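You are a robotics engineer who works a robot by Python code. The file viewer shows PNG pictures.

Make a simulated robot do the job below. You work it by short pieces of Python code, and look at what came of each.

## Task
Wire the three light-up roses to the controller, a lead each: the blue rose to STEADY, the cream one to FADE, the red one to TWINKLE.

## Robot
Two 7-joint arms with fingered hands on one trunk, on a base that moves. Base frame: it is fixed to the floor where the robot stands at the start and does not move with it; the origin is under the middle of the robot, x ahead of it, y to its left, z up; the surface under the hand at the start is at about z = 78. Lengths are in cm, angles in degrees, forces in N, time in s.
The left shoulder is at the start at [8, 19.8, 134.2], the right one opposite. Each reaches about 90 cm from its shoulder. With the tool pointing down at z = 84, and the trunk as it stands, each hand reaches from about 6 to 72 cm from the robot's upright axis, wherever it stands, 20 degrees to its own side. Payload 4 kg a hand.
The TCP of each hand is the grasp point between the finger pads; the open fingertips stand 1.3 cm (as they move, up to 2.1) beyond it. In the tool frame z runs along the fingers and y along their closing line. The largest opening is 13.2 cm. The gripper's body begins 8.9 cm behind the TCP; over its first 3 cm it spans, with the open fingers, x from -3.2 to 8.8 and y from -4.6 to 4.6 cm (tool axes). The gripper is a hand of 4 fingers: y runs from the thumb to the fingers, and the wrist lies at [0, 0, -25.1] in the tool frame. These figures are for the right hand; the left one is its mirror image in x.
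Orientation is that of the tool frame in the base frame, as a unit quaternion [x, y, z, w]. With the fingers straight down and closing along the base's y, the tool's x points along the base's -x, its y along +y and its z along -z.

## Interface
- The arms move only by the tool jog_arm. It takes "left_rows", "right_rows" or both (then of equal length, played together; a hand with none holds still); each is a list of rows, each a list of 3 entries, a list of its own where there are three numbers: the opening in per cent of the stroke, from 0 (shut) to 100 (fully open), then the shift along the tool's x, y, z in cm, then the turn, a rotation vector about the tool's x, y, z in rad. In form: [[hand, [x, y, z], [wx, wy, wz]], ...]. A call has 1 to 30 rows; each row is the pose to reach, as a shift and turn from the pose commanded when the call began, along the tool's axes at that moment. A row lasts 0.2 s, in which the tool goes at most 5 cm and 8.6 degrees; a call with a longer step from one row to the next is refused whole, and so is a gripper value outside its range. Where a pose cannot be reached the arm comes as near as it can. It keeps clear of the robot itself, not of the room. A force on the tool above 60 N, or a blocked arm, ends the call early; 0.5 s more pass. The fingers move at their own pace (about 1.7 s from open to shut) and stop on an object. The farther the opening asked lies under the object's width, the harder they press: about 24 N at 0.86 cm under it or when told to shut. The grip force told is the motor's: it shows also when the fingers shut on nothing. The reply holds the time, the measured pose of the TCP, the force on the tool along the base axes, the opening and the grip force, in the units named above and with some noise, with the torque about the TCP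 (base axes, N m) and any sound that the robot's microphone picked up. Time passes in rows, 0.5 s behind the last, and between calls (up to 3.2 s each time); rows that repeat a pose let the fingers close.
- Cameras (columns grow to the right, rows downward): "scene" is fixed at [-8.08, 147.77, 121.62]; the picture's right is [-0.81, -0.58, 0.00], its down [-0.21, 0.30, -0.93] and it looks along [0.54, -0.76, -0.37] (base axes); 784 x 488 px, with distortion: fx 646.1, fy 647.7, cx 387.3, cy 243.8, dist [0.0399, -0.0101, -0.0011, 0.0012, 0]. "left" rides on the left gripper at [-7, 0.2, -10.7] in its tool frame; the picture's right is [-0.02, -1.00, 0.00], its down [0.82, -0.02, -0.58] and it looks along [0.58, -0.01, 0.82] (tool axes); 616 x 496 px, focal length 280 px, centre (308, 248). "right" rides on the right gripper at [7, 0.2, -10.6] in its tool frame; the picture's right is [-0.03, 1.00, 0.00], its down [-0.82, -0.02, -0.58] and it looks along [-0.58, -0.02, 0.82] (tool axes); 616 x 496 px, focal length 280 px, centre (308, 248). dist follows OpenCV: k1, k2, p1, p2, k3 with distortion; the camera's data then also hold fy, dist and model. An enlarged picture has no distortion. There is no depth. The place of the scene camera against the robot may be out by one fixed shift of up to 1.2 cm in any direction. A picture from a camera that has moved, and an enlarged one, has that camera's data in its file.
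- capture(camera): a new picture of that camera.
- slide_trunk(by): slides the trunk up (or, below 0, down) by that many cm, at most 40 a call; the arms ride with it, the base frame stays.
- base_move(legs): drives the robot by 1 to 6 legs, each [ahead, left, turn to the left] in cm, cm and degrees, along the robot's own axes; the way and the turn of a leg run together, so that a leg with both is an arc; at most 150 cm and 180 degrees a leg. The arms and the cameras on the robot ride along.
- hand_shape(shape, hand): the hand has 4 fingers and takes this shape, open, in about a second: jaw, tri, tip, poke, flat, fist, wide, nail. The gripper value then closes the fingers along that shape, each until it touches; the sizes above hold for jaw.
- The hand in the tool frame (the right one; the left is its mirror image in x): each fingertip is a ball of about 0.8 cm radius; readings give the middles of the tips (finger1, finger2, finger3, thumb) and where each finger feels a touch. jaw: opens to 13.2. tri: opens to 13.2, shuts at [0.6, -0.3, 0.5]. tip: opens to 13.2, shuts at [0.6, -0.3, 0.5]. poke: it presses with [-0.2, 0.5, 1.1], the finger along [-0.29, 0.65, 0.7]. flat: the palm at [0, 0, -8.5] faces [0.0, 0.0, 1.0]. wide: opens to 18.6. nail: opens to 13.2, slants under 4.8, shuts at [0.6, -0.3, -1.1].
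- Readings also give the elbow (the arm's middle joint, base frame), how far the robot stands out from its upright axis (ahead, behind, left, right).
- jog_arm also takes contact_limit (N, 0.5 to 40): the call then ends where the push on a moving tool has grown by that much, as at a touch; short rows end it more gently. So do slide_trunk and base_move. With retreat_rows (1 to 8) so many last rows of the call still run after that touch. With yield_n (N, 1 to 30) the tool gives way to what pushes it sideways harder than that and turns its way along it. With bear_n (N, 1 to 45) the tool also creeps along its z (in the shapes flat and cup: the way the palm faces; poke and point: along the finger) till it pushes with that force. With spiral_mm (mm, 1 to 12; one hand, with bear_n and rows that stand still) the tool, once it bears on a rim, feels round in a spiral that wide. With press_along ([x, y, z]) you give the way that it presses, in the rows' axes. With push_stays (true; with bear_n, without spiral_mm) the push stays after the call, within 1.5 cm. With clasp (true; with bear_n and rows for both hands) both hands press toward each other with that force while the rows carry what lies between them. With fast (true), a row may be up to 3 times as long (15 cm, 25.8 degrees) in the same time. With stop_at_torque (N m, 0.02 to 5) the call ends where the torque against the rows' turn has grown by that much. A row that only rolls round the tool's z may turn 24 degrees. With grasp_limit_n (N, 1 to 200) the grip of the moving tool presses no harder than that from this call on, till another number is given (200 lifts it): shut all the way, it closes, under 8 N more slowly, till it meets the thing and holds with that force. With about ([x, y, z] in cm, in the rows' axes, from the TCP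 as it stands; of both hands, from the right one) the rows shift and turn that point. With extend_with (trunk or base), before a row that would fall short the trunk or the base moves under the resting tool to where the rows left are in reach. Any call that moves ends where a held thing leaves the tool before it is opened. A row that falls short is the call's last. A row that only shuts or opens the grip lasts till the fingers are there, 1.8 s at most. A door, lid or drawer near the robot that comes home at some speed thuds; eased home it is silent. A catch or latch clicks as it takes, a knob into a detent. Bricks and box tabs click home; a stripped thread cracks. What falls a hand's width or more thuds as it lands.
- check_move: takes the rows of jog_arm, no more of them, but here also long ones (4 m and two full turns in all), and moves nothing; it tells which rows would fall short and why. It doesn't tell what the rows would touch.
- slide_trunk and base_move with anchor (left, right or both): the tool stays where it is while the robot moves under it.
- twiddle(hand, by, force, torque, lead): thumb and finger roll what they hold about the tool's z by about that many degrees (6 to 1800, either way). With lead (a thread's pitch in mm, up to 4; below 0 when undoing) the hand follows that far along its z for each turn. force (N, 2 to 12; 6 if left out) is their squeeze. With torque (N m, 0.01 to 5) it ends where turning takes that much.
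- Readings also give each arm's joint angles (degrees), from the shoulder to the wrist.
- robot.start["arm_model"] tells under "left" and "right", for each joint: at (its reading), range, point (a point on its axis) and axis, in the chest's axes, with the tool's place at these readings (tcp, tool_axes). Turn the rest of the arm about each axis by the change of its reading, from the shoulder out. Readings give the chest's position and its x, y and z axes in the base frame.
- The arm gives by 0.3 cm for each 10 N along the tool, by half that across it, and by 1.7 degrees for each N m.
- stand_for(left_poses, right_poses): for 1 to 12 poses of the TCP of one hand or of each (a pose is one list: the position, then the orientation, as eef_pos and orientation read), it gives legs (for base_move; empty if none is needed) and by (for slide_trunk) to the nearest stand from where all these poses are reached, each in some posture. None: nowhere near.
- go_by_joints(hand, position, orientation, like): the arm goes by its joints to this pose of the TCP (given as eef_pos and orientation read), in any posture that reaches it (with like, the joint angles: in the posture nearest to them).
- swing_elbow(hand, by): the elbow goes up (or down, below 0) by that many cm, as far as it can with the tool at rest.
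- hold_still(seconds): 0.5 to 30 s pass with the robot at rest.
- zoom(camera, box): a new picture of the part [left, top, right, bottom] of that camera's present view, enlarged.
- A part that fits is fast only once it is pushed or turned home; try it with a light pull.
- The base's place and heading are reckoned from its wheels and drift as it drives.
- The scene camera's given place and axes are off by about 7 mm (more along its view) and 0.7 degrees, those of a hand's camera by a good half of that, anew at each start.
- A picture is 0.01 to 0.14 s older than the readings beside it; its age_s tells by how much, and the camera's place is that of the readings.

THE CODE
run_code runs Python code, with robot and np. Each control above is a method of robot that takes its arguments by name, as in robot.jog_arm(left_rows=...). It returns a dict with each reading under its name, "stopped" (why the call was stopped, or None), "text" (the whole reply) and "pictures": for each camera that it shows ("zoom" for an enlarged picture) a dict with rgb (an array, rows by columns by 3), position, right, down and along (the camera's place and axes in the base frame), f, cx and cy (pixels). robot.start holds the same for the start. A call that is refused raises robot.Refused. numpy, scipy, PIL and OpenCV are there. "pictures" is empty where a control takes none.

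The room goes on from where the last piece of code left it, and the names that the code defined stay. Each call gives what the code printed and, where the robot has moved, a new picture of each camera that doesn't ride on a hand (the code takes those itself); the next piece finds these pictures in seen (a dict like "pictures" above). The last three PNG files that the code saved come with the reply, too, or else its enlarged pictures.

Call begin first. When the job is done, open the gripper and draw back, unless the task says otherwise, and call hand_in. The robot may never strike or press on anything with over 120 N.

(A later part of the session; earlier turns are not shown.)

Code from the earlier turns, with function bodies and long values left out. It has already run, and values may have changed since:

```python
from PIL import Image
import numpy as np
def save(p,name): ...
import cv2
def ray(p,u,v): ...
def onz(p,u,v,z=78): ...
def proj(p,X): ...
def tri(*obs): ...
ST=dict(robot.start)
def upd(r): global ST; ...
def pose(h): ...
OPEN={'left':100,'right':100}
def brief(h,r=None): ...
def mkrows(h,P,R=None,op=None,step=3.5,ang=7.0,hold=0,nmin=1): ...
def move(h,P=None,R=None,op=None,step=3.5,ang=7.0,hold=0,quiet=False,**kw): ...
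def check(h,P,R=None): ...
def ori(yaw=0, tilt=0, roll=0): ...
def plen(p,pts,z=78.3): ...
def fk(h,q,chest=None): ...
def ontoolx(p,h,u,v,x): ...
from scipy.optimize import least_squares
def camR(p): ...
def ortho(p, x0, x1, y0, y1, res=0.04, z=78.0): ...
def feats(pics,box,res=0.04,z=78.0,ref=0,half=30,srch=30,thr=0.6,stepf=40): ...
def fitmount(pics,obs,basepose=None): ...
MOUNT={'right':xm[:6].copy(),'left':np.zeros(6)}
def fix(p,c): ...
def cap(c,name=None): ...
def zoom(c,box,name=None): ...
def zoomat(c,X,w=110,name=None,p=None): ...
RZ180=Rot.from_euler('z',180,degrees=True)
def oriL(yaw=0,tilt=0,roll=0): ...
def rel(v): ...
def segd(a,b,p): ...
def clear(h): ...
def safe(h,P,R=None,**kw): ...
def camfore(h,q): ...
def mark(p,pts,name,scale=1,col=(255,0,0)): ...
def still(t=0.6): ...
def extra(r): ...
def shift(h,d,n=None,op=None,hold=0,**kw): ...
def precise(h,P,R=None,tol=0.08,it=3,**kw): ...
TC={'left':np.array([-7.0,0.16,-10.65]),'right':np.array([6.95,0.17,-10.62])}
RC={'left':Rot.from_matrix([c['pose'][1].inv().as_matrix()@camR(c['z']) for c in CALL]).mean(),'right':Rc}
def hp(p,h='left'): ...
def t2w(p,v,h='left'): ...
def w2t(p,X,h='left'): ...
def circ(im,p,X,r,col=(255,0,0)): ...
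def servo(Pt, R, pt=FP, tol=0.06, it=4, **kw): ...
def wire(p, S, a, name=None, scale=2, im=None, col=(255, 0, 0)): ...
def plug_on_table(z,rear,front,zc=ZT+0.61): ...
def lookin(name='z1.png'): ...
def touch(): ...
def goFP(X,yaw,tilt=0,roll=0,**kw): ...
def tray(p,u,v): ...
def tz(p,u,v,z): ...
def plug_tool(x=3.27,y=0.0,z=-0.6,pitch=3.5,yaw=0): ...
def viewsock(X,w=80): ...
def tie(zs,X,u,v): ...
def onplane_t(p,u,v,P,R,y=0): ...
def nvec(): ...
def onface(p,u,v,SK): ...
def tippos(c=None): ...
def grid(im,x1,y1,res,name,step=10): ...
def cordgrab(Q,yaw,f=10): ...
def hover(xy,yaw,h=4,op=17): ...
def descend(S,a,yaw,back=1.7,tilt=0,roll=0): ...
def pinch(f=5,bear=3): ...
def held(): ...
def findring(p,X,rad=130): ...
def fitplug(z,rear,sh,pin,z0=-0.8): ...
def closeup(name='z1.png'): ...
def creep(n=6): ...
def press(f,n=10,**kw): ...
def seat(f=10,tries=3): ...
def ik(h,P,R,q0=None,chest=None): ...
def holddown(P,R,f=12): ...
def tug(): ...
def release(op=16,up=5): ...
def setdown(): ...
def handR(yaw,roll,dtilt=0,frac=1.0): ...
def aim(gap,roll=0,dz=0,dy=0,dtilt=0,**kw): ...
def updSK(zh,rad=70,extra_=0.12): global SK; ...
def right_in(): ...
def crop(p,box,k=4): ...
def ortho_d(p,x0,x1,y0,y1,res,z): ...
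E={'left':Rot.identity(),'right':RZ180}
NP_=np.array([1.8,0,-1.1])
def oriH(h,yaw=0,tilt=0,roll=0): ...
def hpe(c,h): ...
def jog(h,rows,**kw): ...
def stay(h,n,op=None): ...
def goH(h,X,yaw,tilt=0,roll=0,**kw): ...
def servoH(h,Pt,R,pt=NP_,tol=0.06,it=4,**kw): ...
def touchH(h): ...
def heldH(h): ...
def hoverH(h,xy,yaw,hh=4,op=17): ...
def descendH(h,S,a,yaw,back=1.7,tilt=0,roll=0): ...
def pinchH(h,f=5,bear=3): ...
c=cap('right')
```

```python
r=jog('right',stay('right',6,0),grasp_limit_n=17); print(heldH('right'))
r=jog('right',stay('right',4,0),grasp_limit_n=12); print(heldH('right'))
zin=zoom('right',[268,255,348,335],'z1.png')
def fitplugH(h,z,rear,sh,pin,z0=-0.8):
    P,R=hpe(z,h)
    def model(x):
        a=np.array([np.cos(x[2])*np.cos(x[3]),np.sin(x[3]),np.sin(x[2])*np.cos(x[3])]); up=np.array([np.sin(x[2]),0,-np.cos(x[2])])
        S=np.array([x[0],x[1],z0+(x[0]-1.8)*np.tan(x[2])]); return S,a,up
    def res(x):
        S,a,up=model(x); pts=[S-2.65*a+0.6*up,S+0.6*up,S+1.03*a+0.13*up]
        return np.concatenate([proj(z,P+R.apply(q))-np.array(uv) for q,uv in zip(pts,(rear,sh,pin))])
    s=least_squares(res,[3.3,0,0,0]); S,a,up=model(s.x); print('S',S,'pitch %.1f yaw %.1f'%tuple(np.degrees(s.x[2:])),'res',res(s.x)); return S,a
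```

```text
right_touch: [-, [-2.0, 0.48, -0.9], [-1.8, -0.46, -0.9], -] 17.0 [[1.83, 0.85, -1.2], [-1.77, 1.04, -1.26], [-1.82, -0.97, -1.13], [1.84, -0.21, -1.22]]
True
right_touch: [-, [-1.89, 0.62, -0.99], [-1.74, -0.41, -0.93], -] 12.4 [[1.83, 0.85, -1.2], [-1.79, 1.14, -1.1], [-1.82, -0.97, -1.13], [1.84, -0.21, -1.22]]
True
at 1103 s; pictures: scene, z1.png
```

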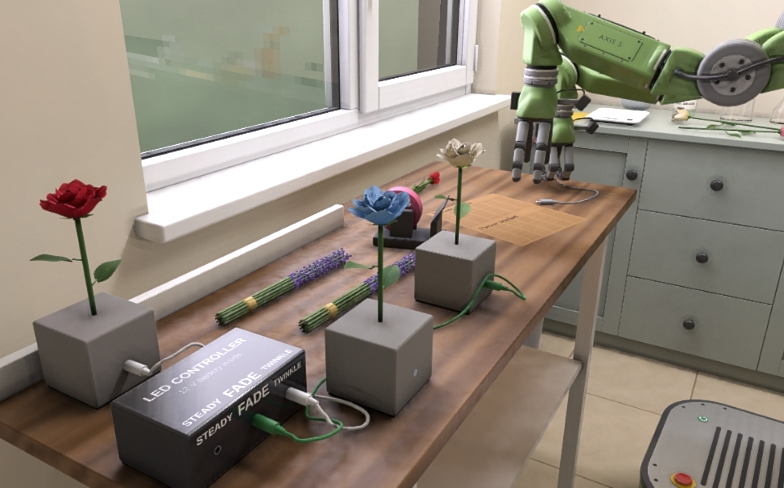

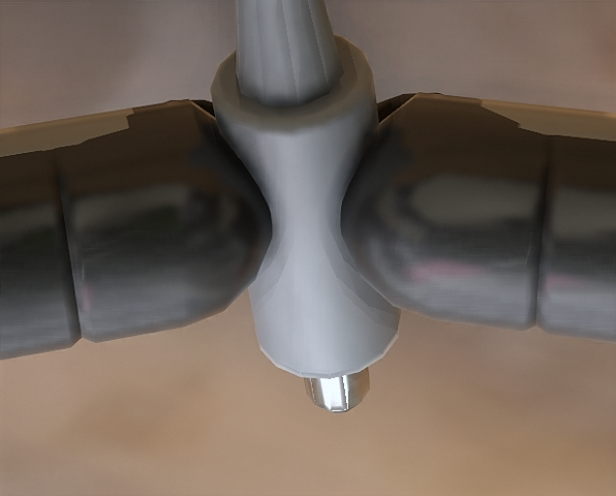

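```python
SR,AR=fitplugH('right',zin,(295,134),(327,377),(338,412),-0.88)
P,R=hpe(zin,'right'); wire(zin,P+R.apply(SR),R.apply(AR),'w.png')
```

```text
S [ 3.09 -0.22 -0.79] pitch 4.0 yaw -3.5 res [-0.19 -0.81  0.73  2.74 -0.55 -1.84]
at 1103 s; pictures: w.png
```

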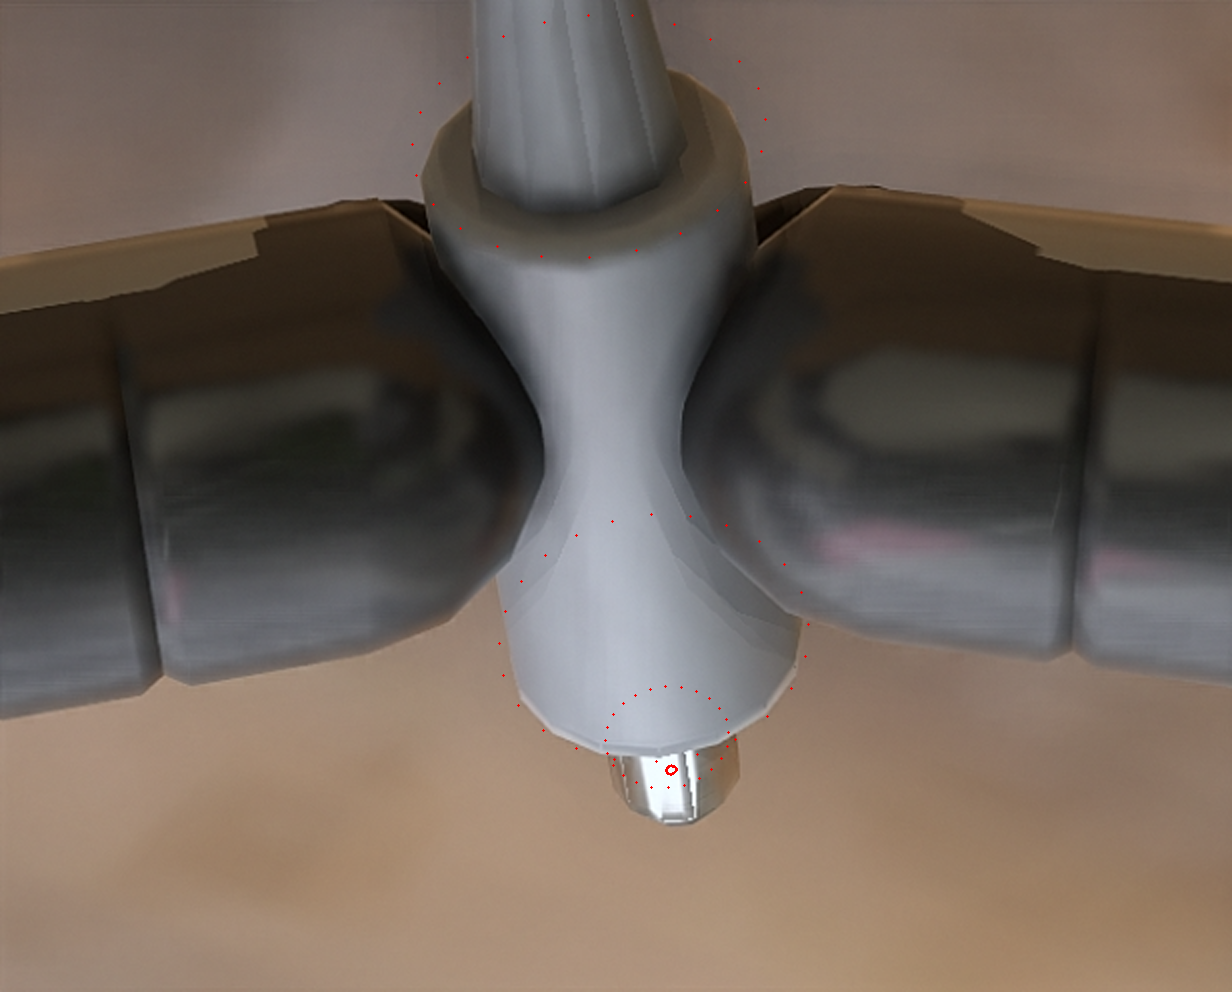

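```python
print(MOUNT, TC, {k:v.as_rotvec() for k,v in RC.items()})
shift('left',[0,0,0],op=8,hold=9)
def tipsdraw(h):
    z=zoom(h,[228,180,388,340]); P,R=hp(z,h); im=np.ascontiguousarray(np.asarray(z['rgb']).astype('uint8')).copy()
    for t in ST[h+'_fingertips']:
        X=P+R.apply(t); u,v=proj(z,X); r=0.8*z['f']/((X-z['position'])@z['along'])
        cv2.circle(im,(int(u),int(v)),int(r),(255,0,0),1); cv2.circle(im,(int(u),int(v)),2,(255,255,0),-1)
    return im
still(0.6)
Image.fromarray(np.hstack([tipsdraw('left'),tipsdraw('right')])).save('w.png'); print(ST['left_fingertips'],ST['right_fingertips'])
```

```text
{'right': array([ 0.18, -0.33,  0.16, -0.  , -0.  ,  0.  ]), 'left': array([ 0.04, -0.28, -0.63, -0.  , -0.  ,  0.  ])} {'left': array([ -7.  ,   0.16, -10.65]), 'right': array([  6.95,   0.17, -10.62])} {'left': array([-0.48,  0.49, -1.54]), 'right': array([-0.48, -0.49,  1.54])}
[[-1.8, 1.36, -1.09], [1.86, 1.31, -1.11], [1.8, -1.37, -1.08], [-1.77, -1.39, -1.13]] [[1.83, 0.85, -1.2], [-1.74, 1.05, -1.07], [-1.82, -0.97, -1.13], [1.84, -0.21, -1.22]]
at 1108 s; pictures: scene, w.png
```

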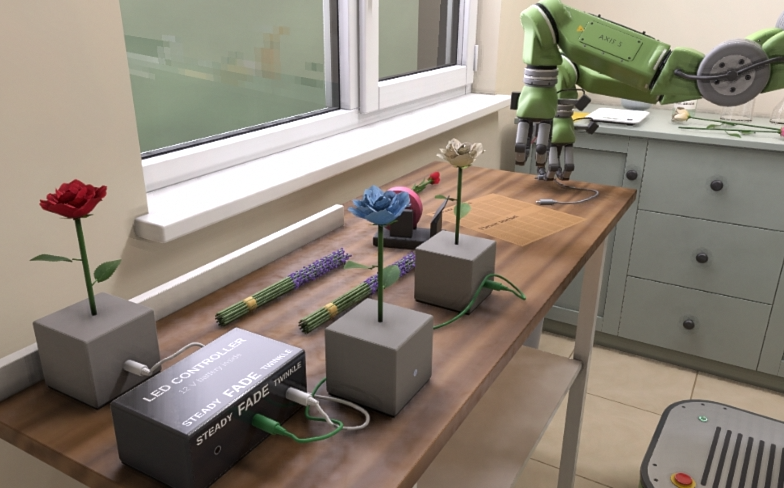

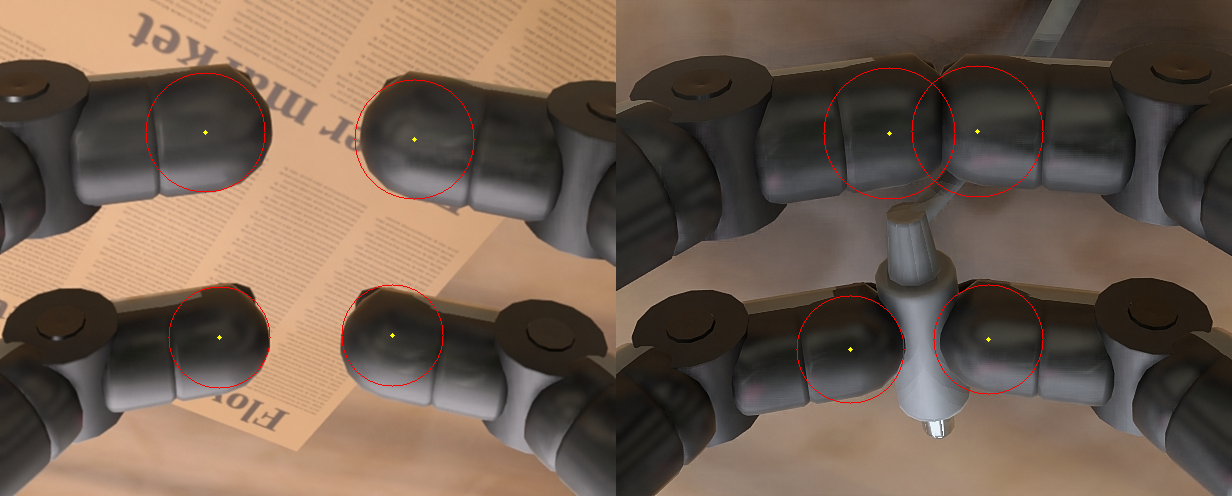

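```python
r=jog('right',stay('right',2,0),grasp_limit_n=10)
ok=goH('right',[53,2,81.3],40,step=0.7,ang=3); print(ok,heldH('right'))
c,z=hoverH('left',[44,21],40,hh=6,op=30)
im,_,_=ortho(c,33,59,-2,28,res=0.035,z=78.4); grid(im,59,28,0.035,'o.png',2)
```

```text
right_touch: [-, [-1.87, 0.56, -0.83], [-1.8, -0.48, -0.9], -] 9.3 [[1.83, 0.85, -1.2], [-1.79, 1.12, -1.12], [-1.82, -0.97, -1.13], [1.84, -0.21, -1.22]]
True True
at 1114 s; pictures: scene, z1.png, l.png, o.png
```

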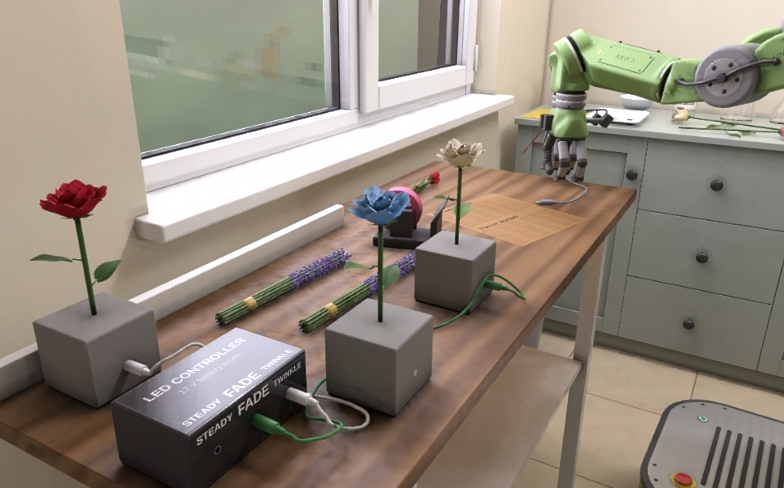

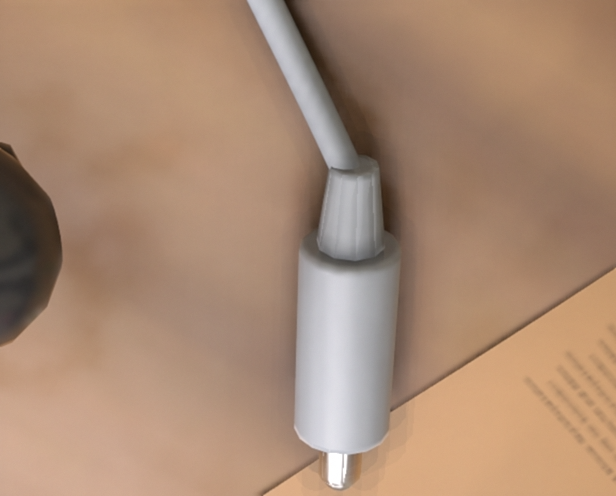

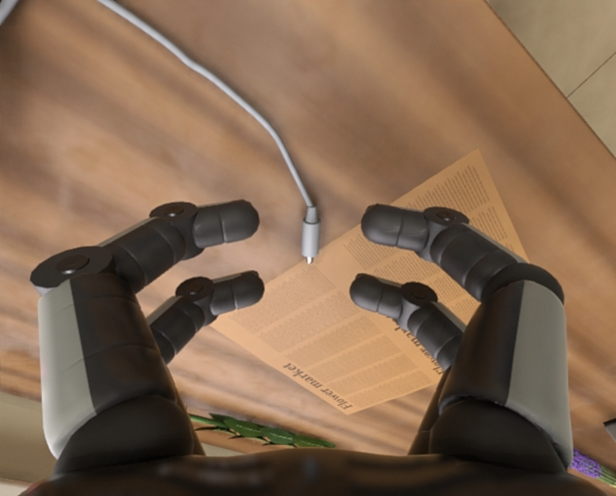

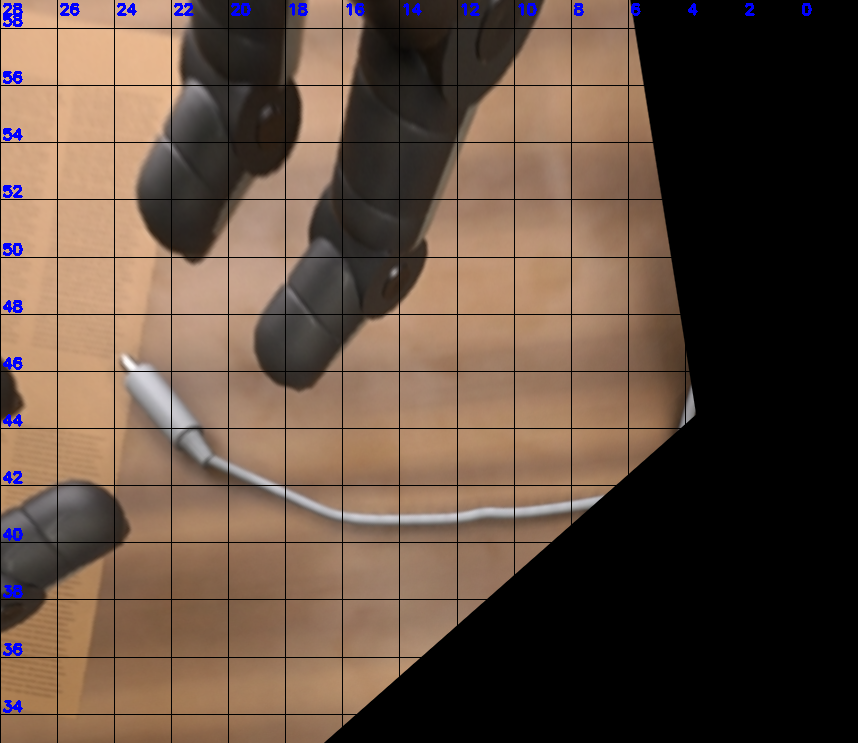

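```python
S,a,yw=plug_on_table(z,(350,250),(341.5,430))
shift('left',[0,0,0],op=19,hold=3)
descendH('left',S,a,yw,back=1.7,tilt=-1)
c=cap('left'); save(c,'l.png'); zz=zoom('left',[208,160,408,360],'z1.png'); print(ST['left_wrist_force'],ST['left_fingertips'])
```

```text
shoulder [45.74 23.08 78.51] len 2.67 yaw 39.5
servo err [-0.01 -0.02 -0.11] ang 0.4 F [0.0, -1.3, 0.0]
servo err [ 0.01 -0.04 -0.05] ang 0.3 F [0.9, -0.7, -0.8]
left_touch: [-, [2.17, 1.79, -0.36], [2.17, -1.55, -0.31], -]
at [44.39 22.01 78.76] want [44.43 22.   78.51] tool z [-0.01 -0.01 -1.  ]
[-0.8, -1.1, 3.5] [[-1.78, 2.2, -1.06], [1.79, 1.99, -1.07], [1.77, -2.06, -1.13], [-1.76, -2.01, -1.14]]
at 1120 s; pictures: scene, l.png, z1.png
```

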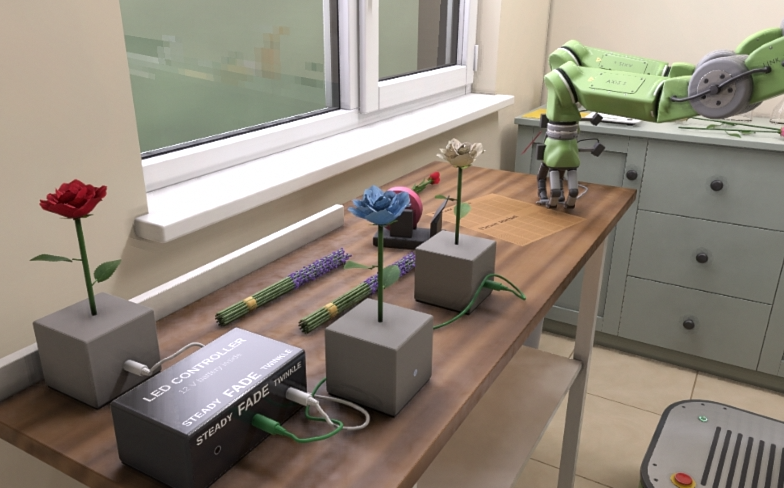

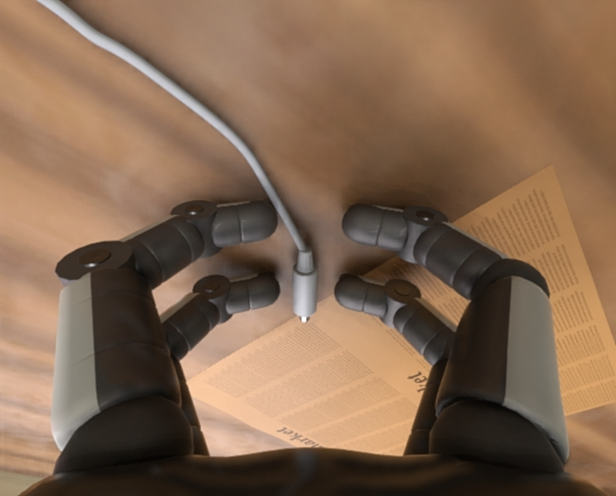

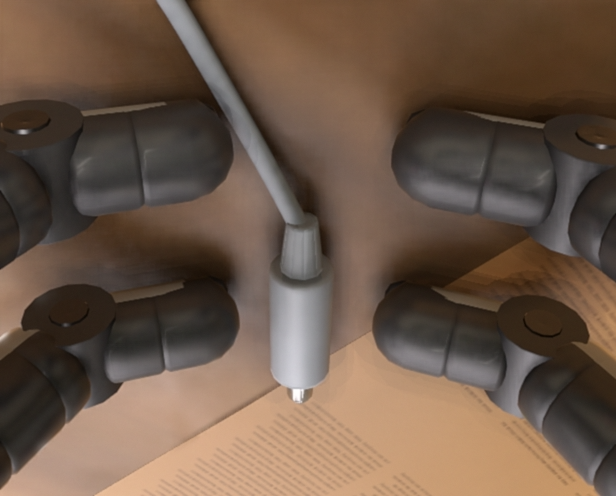

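```python
pinchH('left',5,bear=2.5)
zz=zoom('left',[208,160,408,360],'z0.png')
shift('left',[0,0,2.0],n=5); print(heldH('left'))
r=jog('left',stay('left',5,0),grasp_limit_n=12); print(heldH('left'),heldH('right'))
zinL=zoom('left',[268,255,348,335],'z1.png'); c=cap('left'); save(c,'l.png')
```

```text
None left_touch: [[-1.84, 0.59, -0.29], [1.94, 0.62, -1.07], [1.74, -0.65, -0.88], [-1.79, -0.79, -0.3]] 5.1 [[-1.77, 0.57, -1.01], [1.79, 1.24, -1.04], [1.8, -1.27, -1.17], [-1.83, -0.79, -0.98]]
left_touch: [-, [1.93, 0.59, -1.08], [1.72, -0.56, -1.04], -] 4.9 [[-1.77, 0.57, -1.01], [1.79, 1.24, -1.04], [1.8, -1.27, -1.17], [-1.83, -0.79, -0.98]]
True
left_touch: [-, [1.91, 0.57, -1.14], [1.88, -0.55, -1.04], -] 12.0 [[-1.82, 0.49, -1.25], [1.79, 1.0, -1.15], [1.76, -1.11, -1.2], [-1.83, -0.79, -0.98]]
right_touch: [-, [-1.84, 0.55, -0.97], [-1.73, -0.46, -0.82], -] 10.1 [[1.83, 0.85, -1.2], [-1.79, 1.12, -1.12], [-1.82, -0.97, -1.13], [1.84, -0.21, -1.22]]
True True
at 1127 s; pictures: scene, z0.png, z1.png, l.png
```

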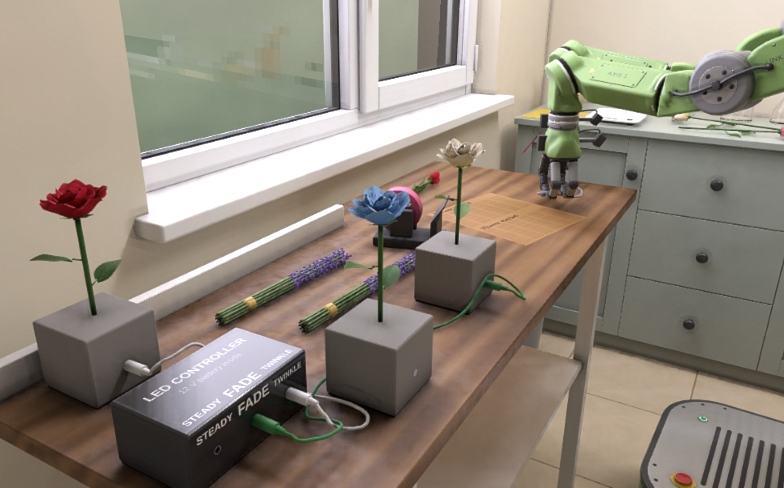

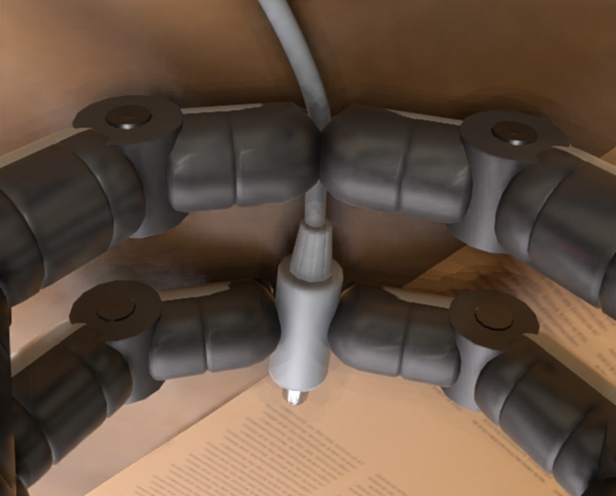

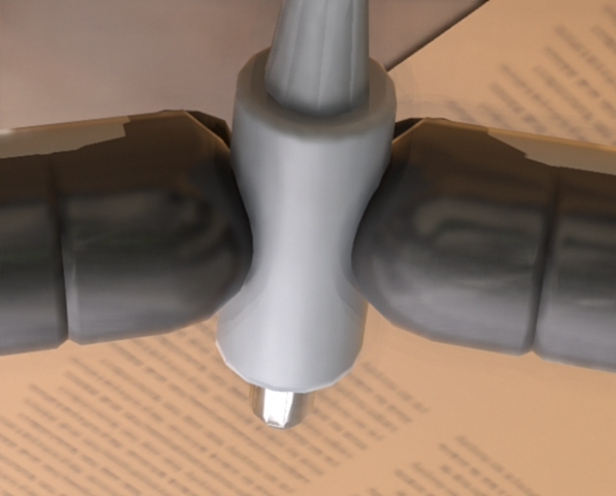

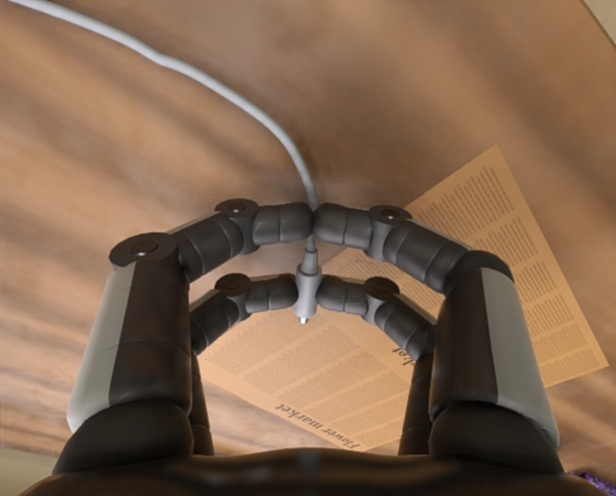

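```python
SL,AL=fitplugH('left',zinL,(314,140),(290,392),(279,429),-1.05)
P,R=hpe(zinL,'left'); wire(zinL,P+R.apply(SL),R.apply(AL),'w.png')
zs=zoom('scene',[525,165,600,212],'z2.png')
```

```text
S [ 3.3   0.07 -1.06] pitch -0.4 yaw 3.3 res [ 0.42  0.28 -1.7  -0.91  1.31  0.61]
at 1127 s; pictures: w.png, z2.png
```

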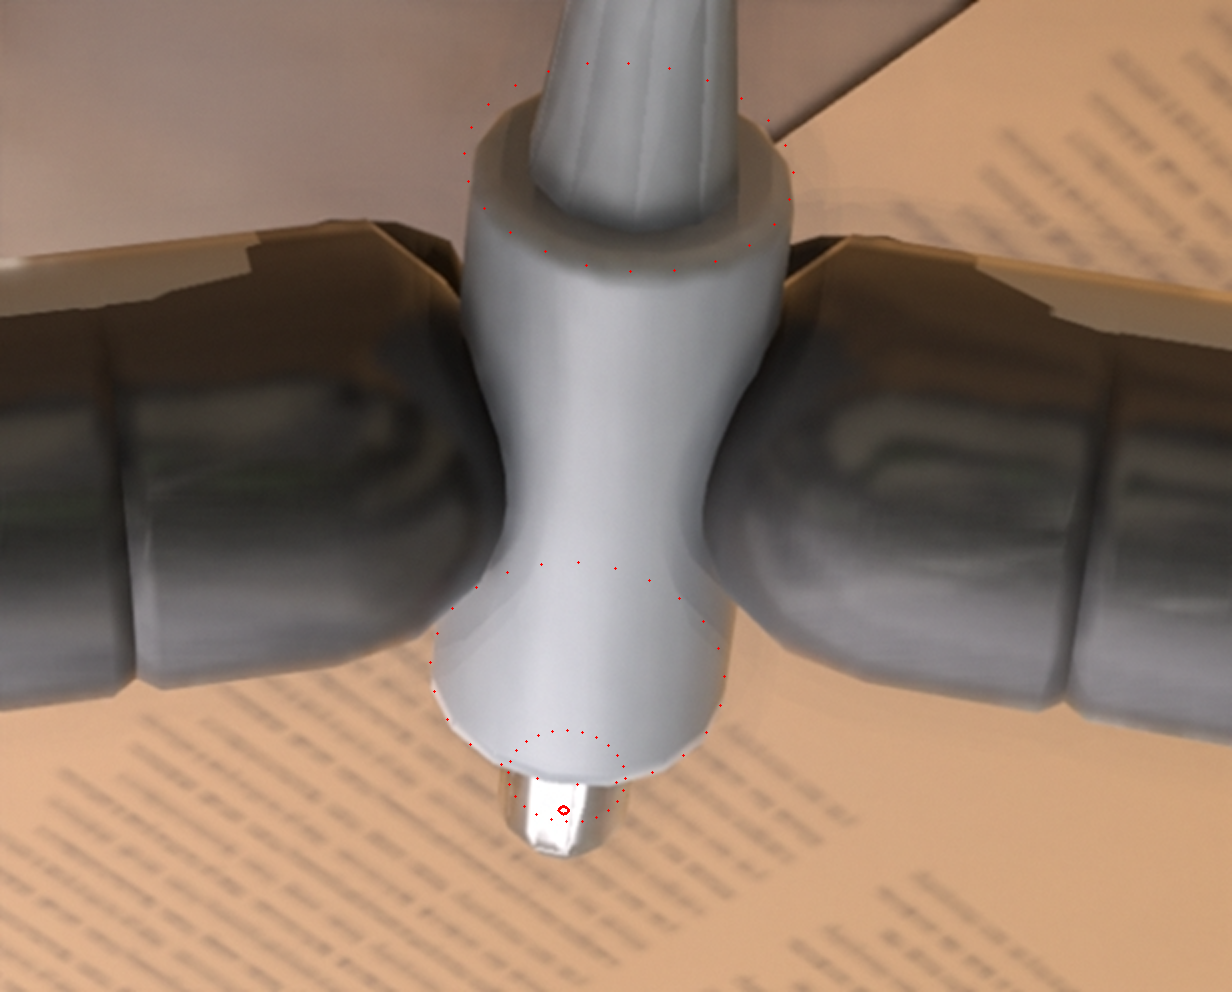

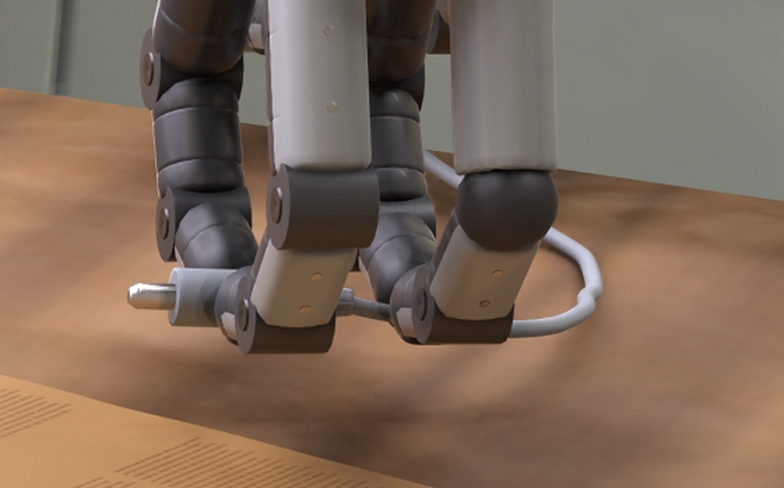

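```python
def move2(XL,RL,XR,RR,step=1.5,ang=4,hold=2,test=True,**kw):
    # X: front-pair points, R: effective orientations
    T={'left':(np.array(XL,float)-RL.apply(NP_),RL),'right':(np.array(XR,float)-RR.apply(NP_),RR*RZ180)}; D={}; n=1
    for h,(P,R) in T.items():
        p0,R0=pose(h); d=R0.inv().apply(P-p0); w=(R0.inv()*R).as_rotvec(); D[h]=(d,w)
        n=max(n,int(np.ceil(np.linalg.norm(d)/step)),int(np.ceil(np.degrees(np.linalg.norm(w))/ang)))
    n=min(n,30-hold)
    rows={h+'_rows':[[OPEN[h],[float(x) for x in d*min(k,n)/n],[float(x) for x in w*min(k,n)/n]] for k in range(1,n+1+hold)] for h,(d,w) in D.items()}
    if test:
        t=robot.check_move(**rows)['text']
        if 'every row' not in t.split('\n')[0] or 'short' in t: print('NO',t[:400]); return False
    r=upd(robot.jog_arm(**rows,**kw))
    if r['stopped']: print('STOP',r['stopped'])
    print('FPs',fpos('left'),fpos('right'),'dist %.1f'%np.linalg.norm(fpos('left')-fpos('right')))
    return not r['stopped']
def fpos(h):
    p,R=pose(h); return p+(R*E[h]).apply(NP_)
r=jog('left',stay('left',2,0),grasp_limit_n=10)
print(fpos('left'),fpos('right'))
ok=move2([44.4,21,86],oriL(35),[51,2,86],oriL(35))
r=upd(robot.slide_trunk(by=8)); print(r['stopped'],ST['chest position'],fpos('left'),fpos('right'))
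hd=ST['robot x, y, heading'][2]
ok=move2(rel([46,11,90]),oriL(7),rel([45,-8.5,90]),oriL(7))
print(heldH('left'),heldH('right'),ST['left_joint angles'],ST['right_joint angles'],ST['stands out'])
save(cap('left'),'l.png'); save(cap('right'),'r.png')
```

```text
[44.29 21.93 80.63] [53.04  1.82 81.23]
FPs [44.31 20.97 85.97] [50.98  2.08 86.05] dist 20.0
None [-4.63, 8.68, 138.12] [44.33 20.76 94.  ] [51.08  2.03 93.94]
FPs [39.77 23.77 90.1 ] [40.36  4.04 90.15] dist 19.7
left_touch: [-, [1.92, 0.61, -1.03], [1.79, -0.6, -1.11], -] 10.1 [[-1.85, 0.45, -1.03], [1.79, 1.0, -1.15], [1.76, -1.11, -1.2], [-1.83, -0.79, -0.98]]
right_touch: [-, [-1.72, 0.62, -0.72], [-1.79, -0.59, -0.58], -] 10.4 [[1.83, 0.85, -1.2], [-1.79, 1.12, -1.12], [-1.82, -0.97, -1.13], [1.84, -0.21, -1.22]]
True True [-13.7, -27.5, 69.6, 56.4, 41.7, -121.9, -32.1] [-18.0, -14.8, 41.1, 81.3, 127.7, 137.5, 53.5] [50.1, 27.5, 28.1, 28.3]
at 1134 s; pictures: scene, l.png, r.png
```

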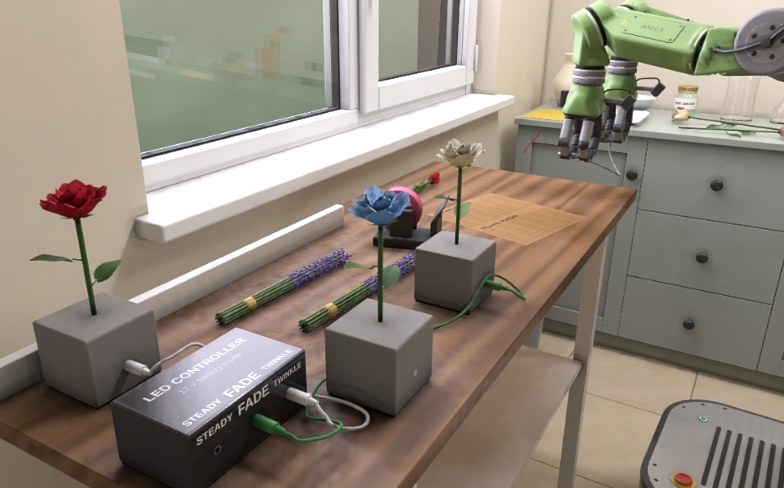

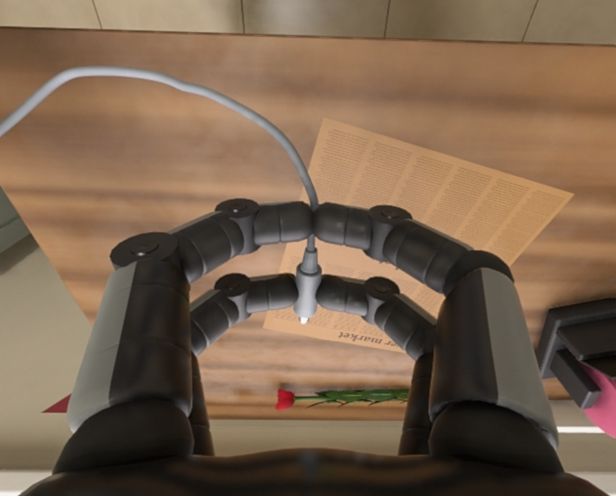

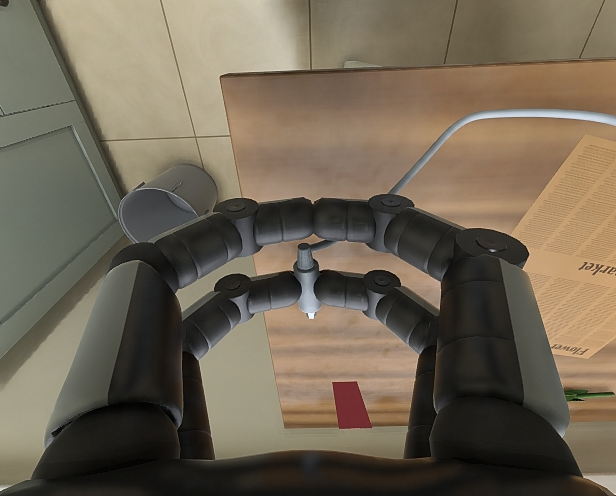

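```python
zin=zoom('right',[268,255,348,335],'z1.png'); zs=zoom('scene',[550,115,650,180],'z2.png')
for i in range(3): heldH('right')
```

```text
right_touch: [-, [-1.81, 0.55, -0.74], [-1.72, -0.54, -0.64], -] 10.0 [[1.83, 0.85, -1.2], [-1.79, 1.12, -1.12], [-1.82, -0.97, -1.13], [1.84, -0.21, -1.22]]
right_touch: [-, [-1.76, 0.57, -0.66], [-1.77, -0.47, -0.58], -] 9.8 [[1.83, 0.85, -1.2], [-1.79, 1.12, -1.12], [-1.82, -0.97, -1.13], [1.84, -0.21, -1.22]]
right_touch: [-, [-1.76, 0.63, -0.68], [-1.71, -0.53, -0.49], -] 9.6 [[1.83, 0.85, -1.2], [-1.79, 1.12, -1.12], [-1.82, -0.97, -1.13], [1.84, -0.21, -1.22]]
at 1136 s; pictures: scene, z1.png, z2.png
```

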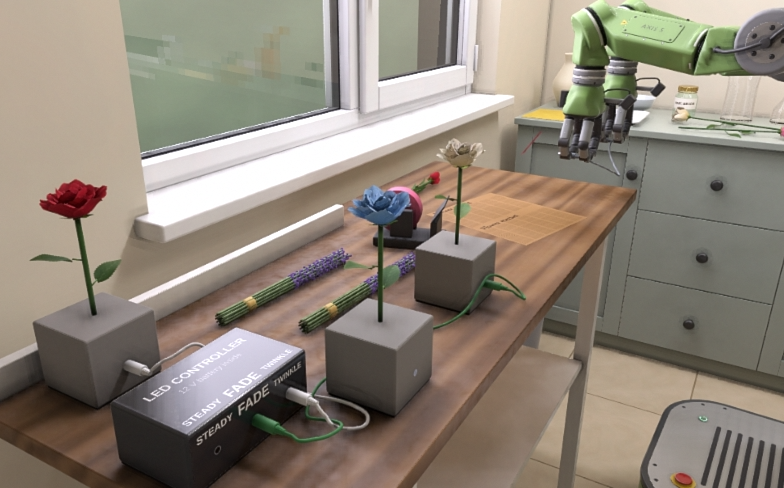

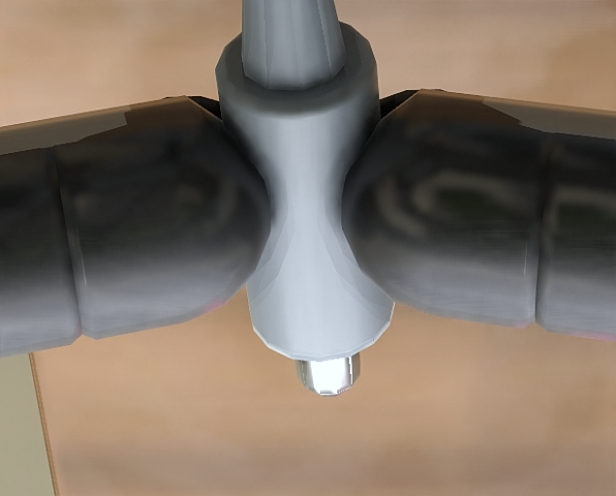

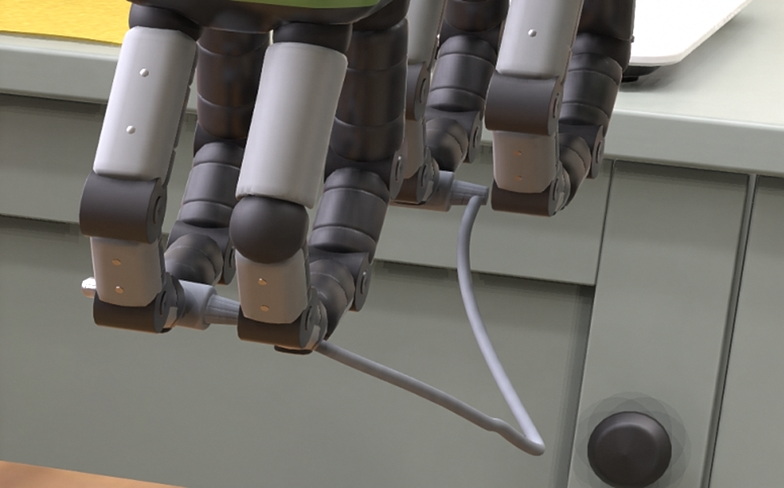

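```python
def inhand(h,name=None): 
    z=zoom(h,[268,255,348,335],name); return z
z0_=inhand('right')
r=upd(robot.base_move(legs=[[-17,0,0]])); print(r['stopped'],ST['robot x, y, heading'],heldH('left'),heldH('right'))
z1_=inhand('right')
if not r['stopped']:
    r=upd(robot.base_move(legs=[[0,45,0]])); print(r['stopped'],ST['robot x, y, heading'],heldH('left'),heldH('right'))
z2_=inhand('right'); z3_=inhand('left')
Image.fromarray(np.vstack([np.hstack([z0_['rgb'],z1_['rgb']]),np.hstack([z2_['rgb'],z3_['rgb']])]).astype('uint8')).save('w.png')
print(fpos('left'),fpos('right')); clear('left'); save(cap('left'),'l.png')
```

```text
left_touch: [-, [1.93, 0.6, -1.08], [1.8, -0.64, -1.09], -] 9.8 [[-1.85, 0.45, -1.03], [1.79, 1.0, -1.15], [1.76, -1.11, -1.2], [-1.83, -0.79, -0.98]]
right_touch: [-, [-1.82, 0.6, -0.78], [-1.78, -0.47, -0.59], -] 9.8 [[1.83, 0.85, -1.2], [-1.79, 1.12, -1.12], [-1.82, -0.97, -1.13], [1.84, -0.21, -1.22]]
None [-22.0, 7.35, 5.0] True True
left_touch: [-, [1.84, 0.53, -1.13], [1.78, -0.6, -1.05], -] 9.9 [[-1.85, 0.45, -1.03], [1.79, 1.0, -1.15], [1.76, -1.11, -1.2], [-1.83, -0.79, -0.98]]
right_touch: [-, [-1.8, 0.57, -0.6], [-1.8, -0.45, -0.58], -] 10.1 [[1.83, 0.85, -1.2], [-1.79, 1.12, -1.12], [-1.82, -0.97, -1.13], [1.84, -0.21, -1.22]]
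None [-25.38, 52.06, 4.6] True True
[19.5  67.17 90.03] [19.91 47.5  90.23]
left clear(arm,hand) {'cream': (13.6, 10.6), 'blue': (27.2, 26.3), 'red': (54.9, 55.3)} elbow [-12.94  71.57 113.07]
at 1145 s; pictures: scene, w.png, l.png
```

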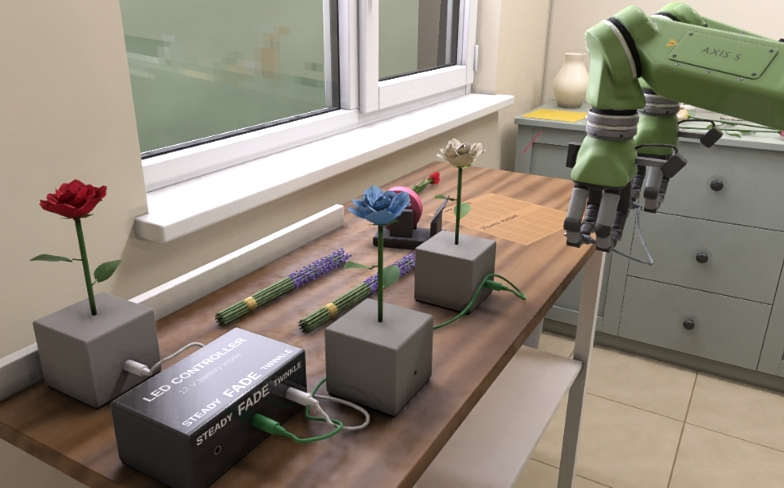

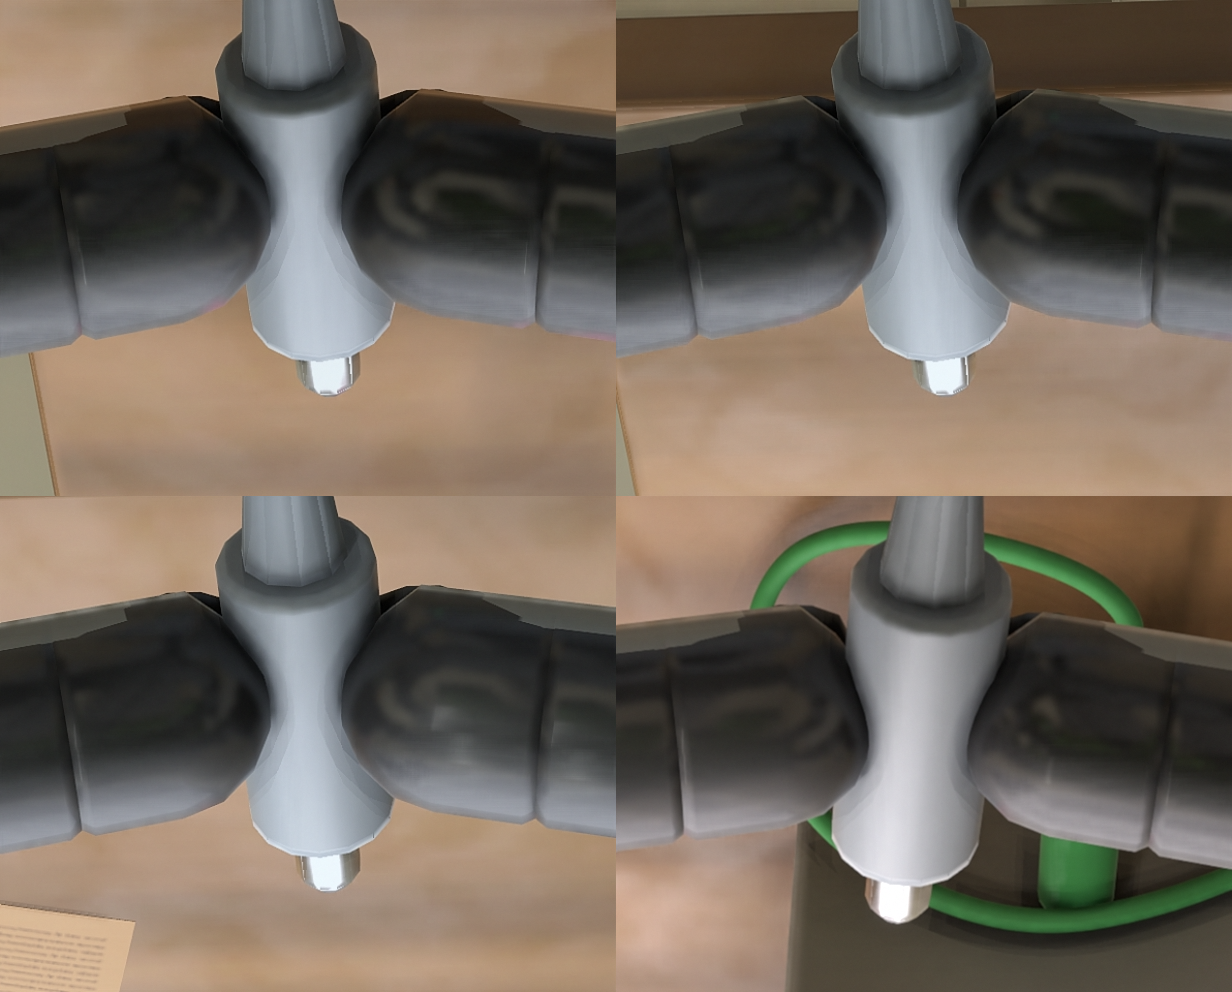

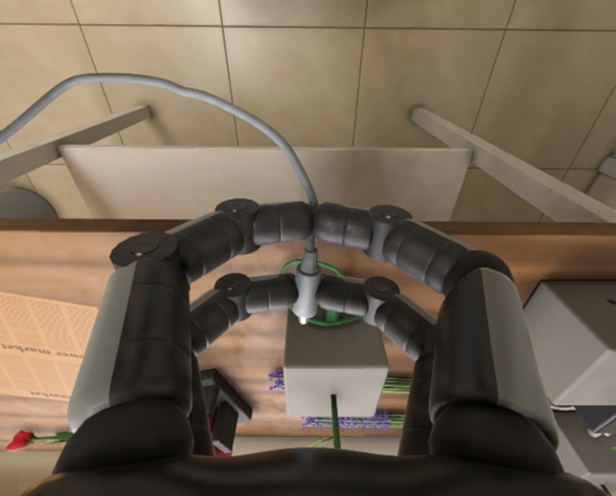

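```python
r=upd(robot.base_move(legs=[[0,49,0]])); print(r['stopped'],ST['robot x, y, heading'],heldH('left'),heldH('right'))
print(fpos('left'),fpos('right')); clear('left'); clear('right')
cl=cap('left'); cr=cap('right'); save(cl,'l.png'); save(cr,'r.png')
im,_,_=ortho(cr,15,40,85,110,res=0.04,z=77.9); grid(im,40,110,0.04,'o.png',2)
```

```text
left_touch: [-, [1.88, 0.61, -1.13], [1.79, -0.64, -1.11], -] 9.8 [[-1.85, 0.45, -1.03], [1.79, 1.0, -1.15], [1.76, -1.11, -1.2], [-1.83, -0.79, -0.98]]
right_touch: [-, [-1.8, 0.55, -0.68], [-1.82, -0.46, -0.52], -] 9.8 [[1.83, 0.85, -1.2], [-1.79, 1.12, -1.12], [-1.82, -0.97, -1.13], [1.84, -0.21, -1.22]]
None [-29.9, 101.05, 4.7] True True
[ 14.94 116.44  90.02] [15.21 96.88 90.12]
left clear(arm,hand) {'cream': (42.3, 42.3), 'blue': (19.6, 17.8), 'red': (36.7, 36.2)} elbow [-17.51 120.73 113.16]
right clear(arm,hand) {'cream': (26.4, 25.4), 'blue': (12.6, 9.3), 'red': (39.9, 39.8)} elbow [-14.36  84.78 108.39]
at 1150 s; pictures: scene, l.png, r.png, o.png
```

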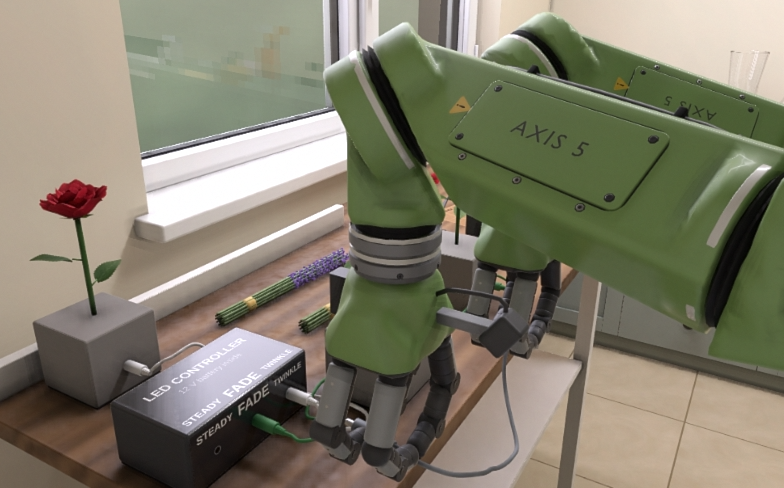

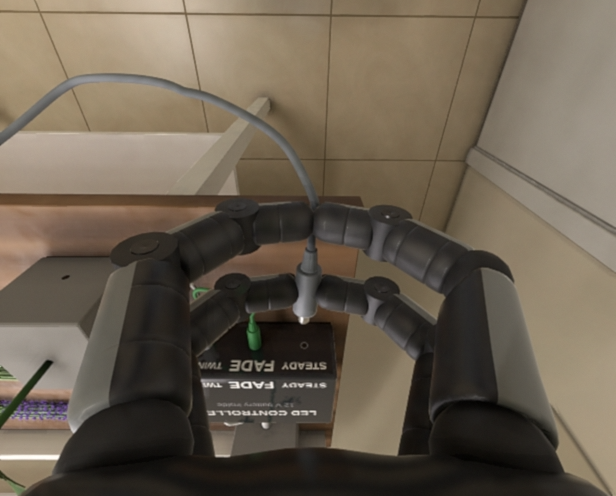

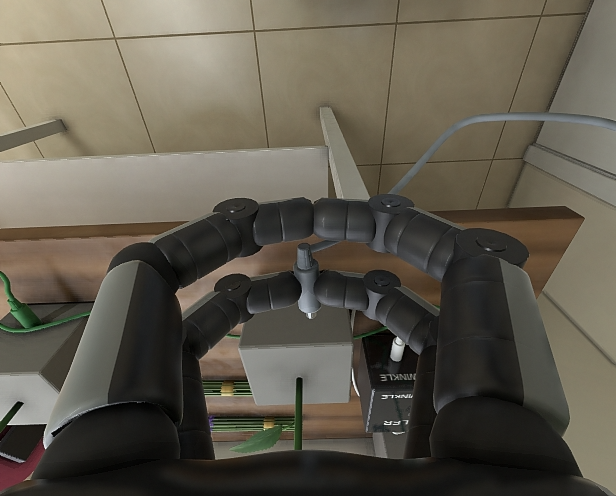

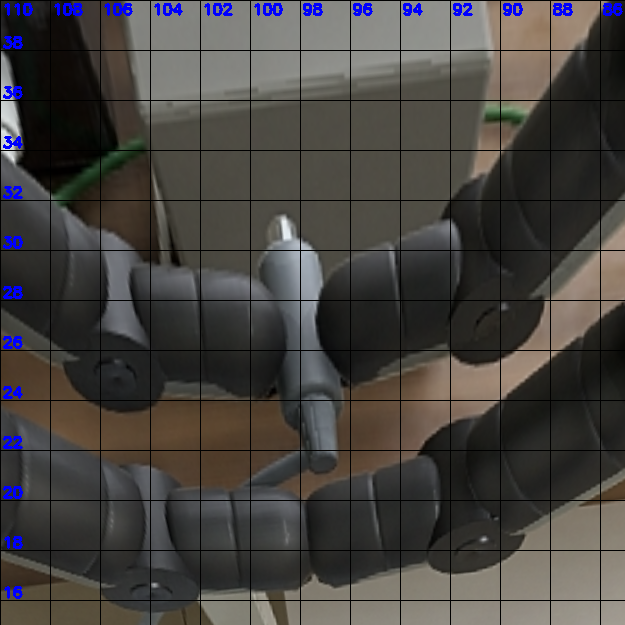

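```python
B0=onz(cl,65.5,277,81.45); S0=onz(cl,304,345.5,81.45); print(B0,S0,np.linalg.norm(B0-S0))
nv=np.array([np.cos(np.radians(6.5)),np.sin(np.radians(6.5)),0])
ok=move2([20,116.0,83.5],oriL(7),[17.5,96.2,81.6],oriL(6.5),step=1.0,contact_limit=4)
print(heldH('left'),heldH('right')); clear('right')
still(0.7); cr=cap('right'); save(cr,'r.png'); zr=zoomat('right',B0,150,'z1.png',cr); cl=cap('left'); save(cl,'l.png')
```

```text
[24.55 96.63 81.45] [ 31.6  118.54  81.45] 23.015592395571865
FPs [ 20.06 116.14  83.56] [17.6  96.16 81.59] dist 20.2
left_touch: [-, [1.84, 0.62, -1.08], [1.8, -0.58, -1.12], -] 9.8 [[-1.85, 0.45, -1.03], [1.79, 1.0, -1.15], [1.76, -1.11, -1.2], [-1.83, -0.79, -0.98]]
right_touch: [-, [-1.78, 0.66, -0.54], [-1.94, -0.5, -0.66], -] 10.4 [[1.83, 0.85, -1.2], [-1.79, 1.12, -1.12], [-1.82, -0.97, -1.13], [1.84, -0.21, -1.22]]
True True
right clear(arm,hand) {'cream': (22.1, 23.5), 'blue': (6.2, 7.1), 'red': (36.4, 38.0)} elbow [-13.01  85.1  106.96]
at 1156 s; pictures: scene, r.png, z1.png, l.png
```

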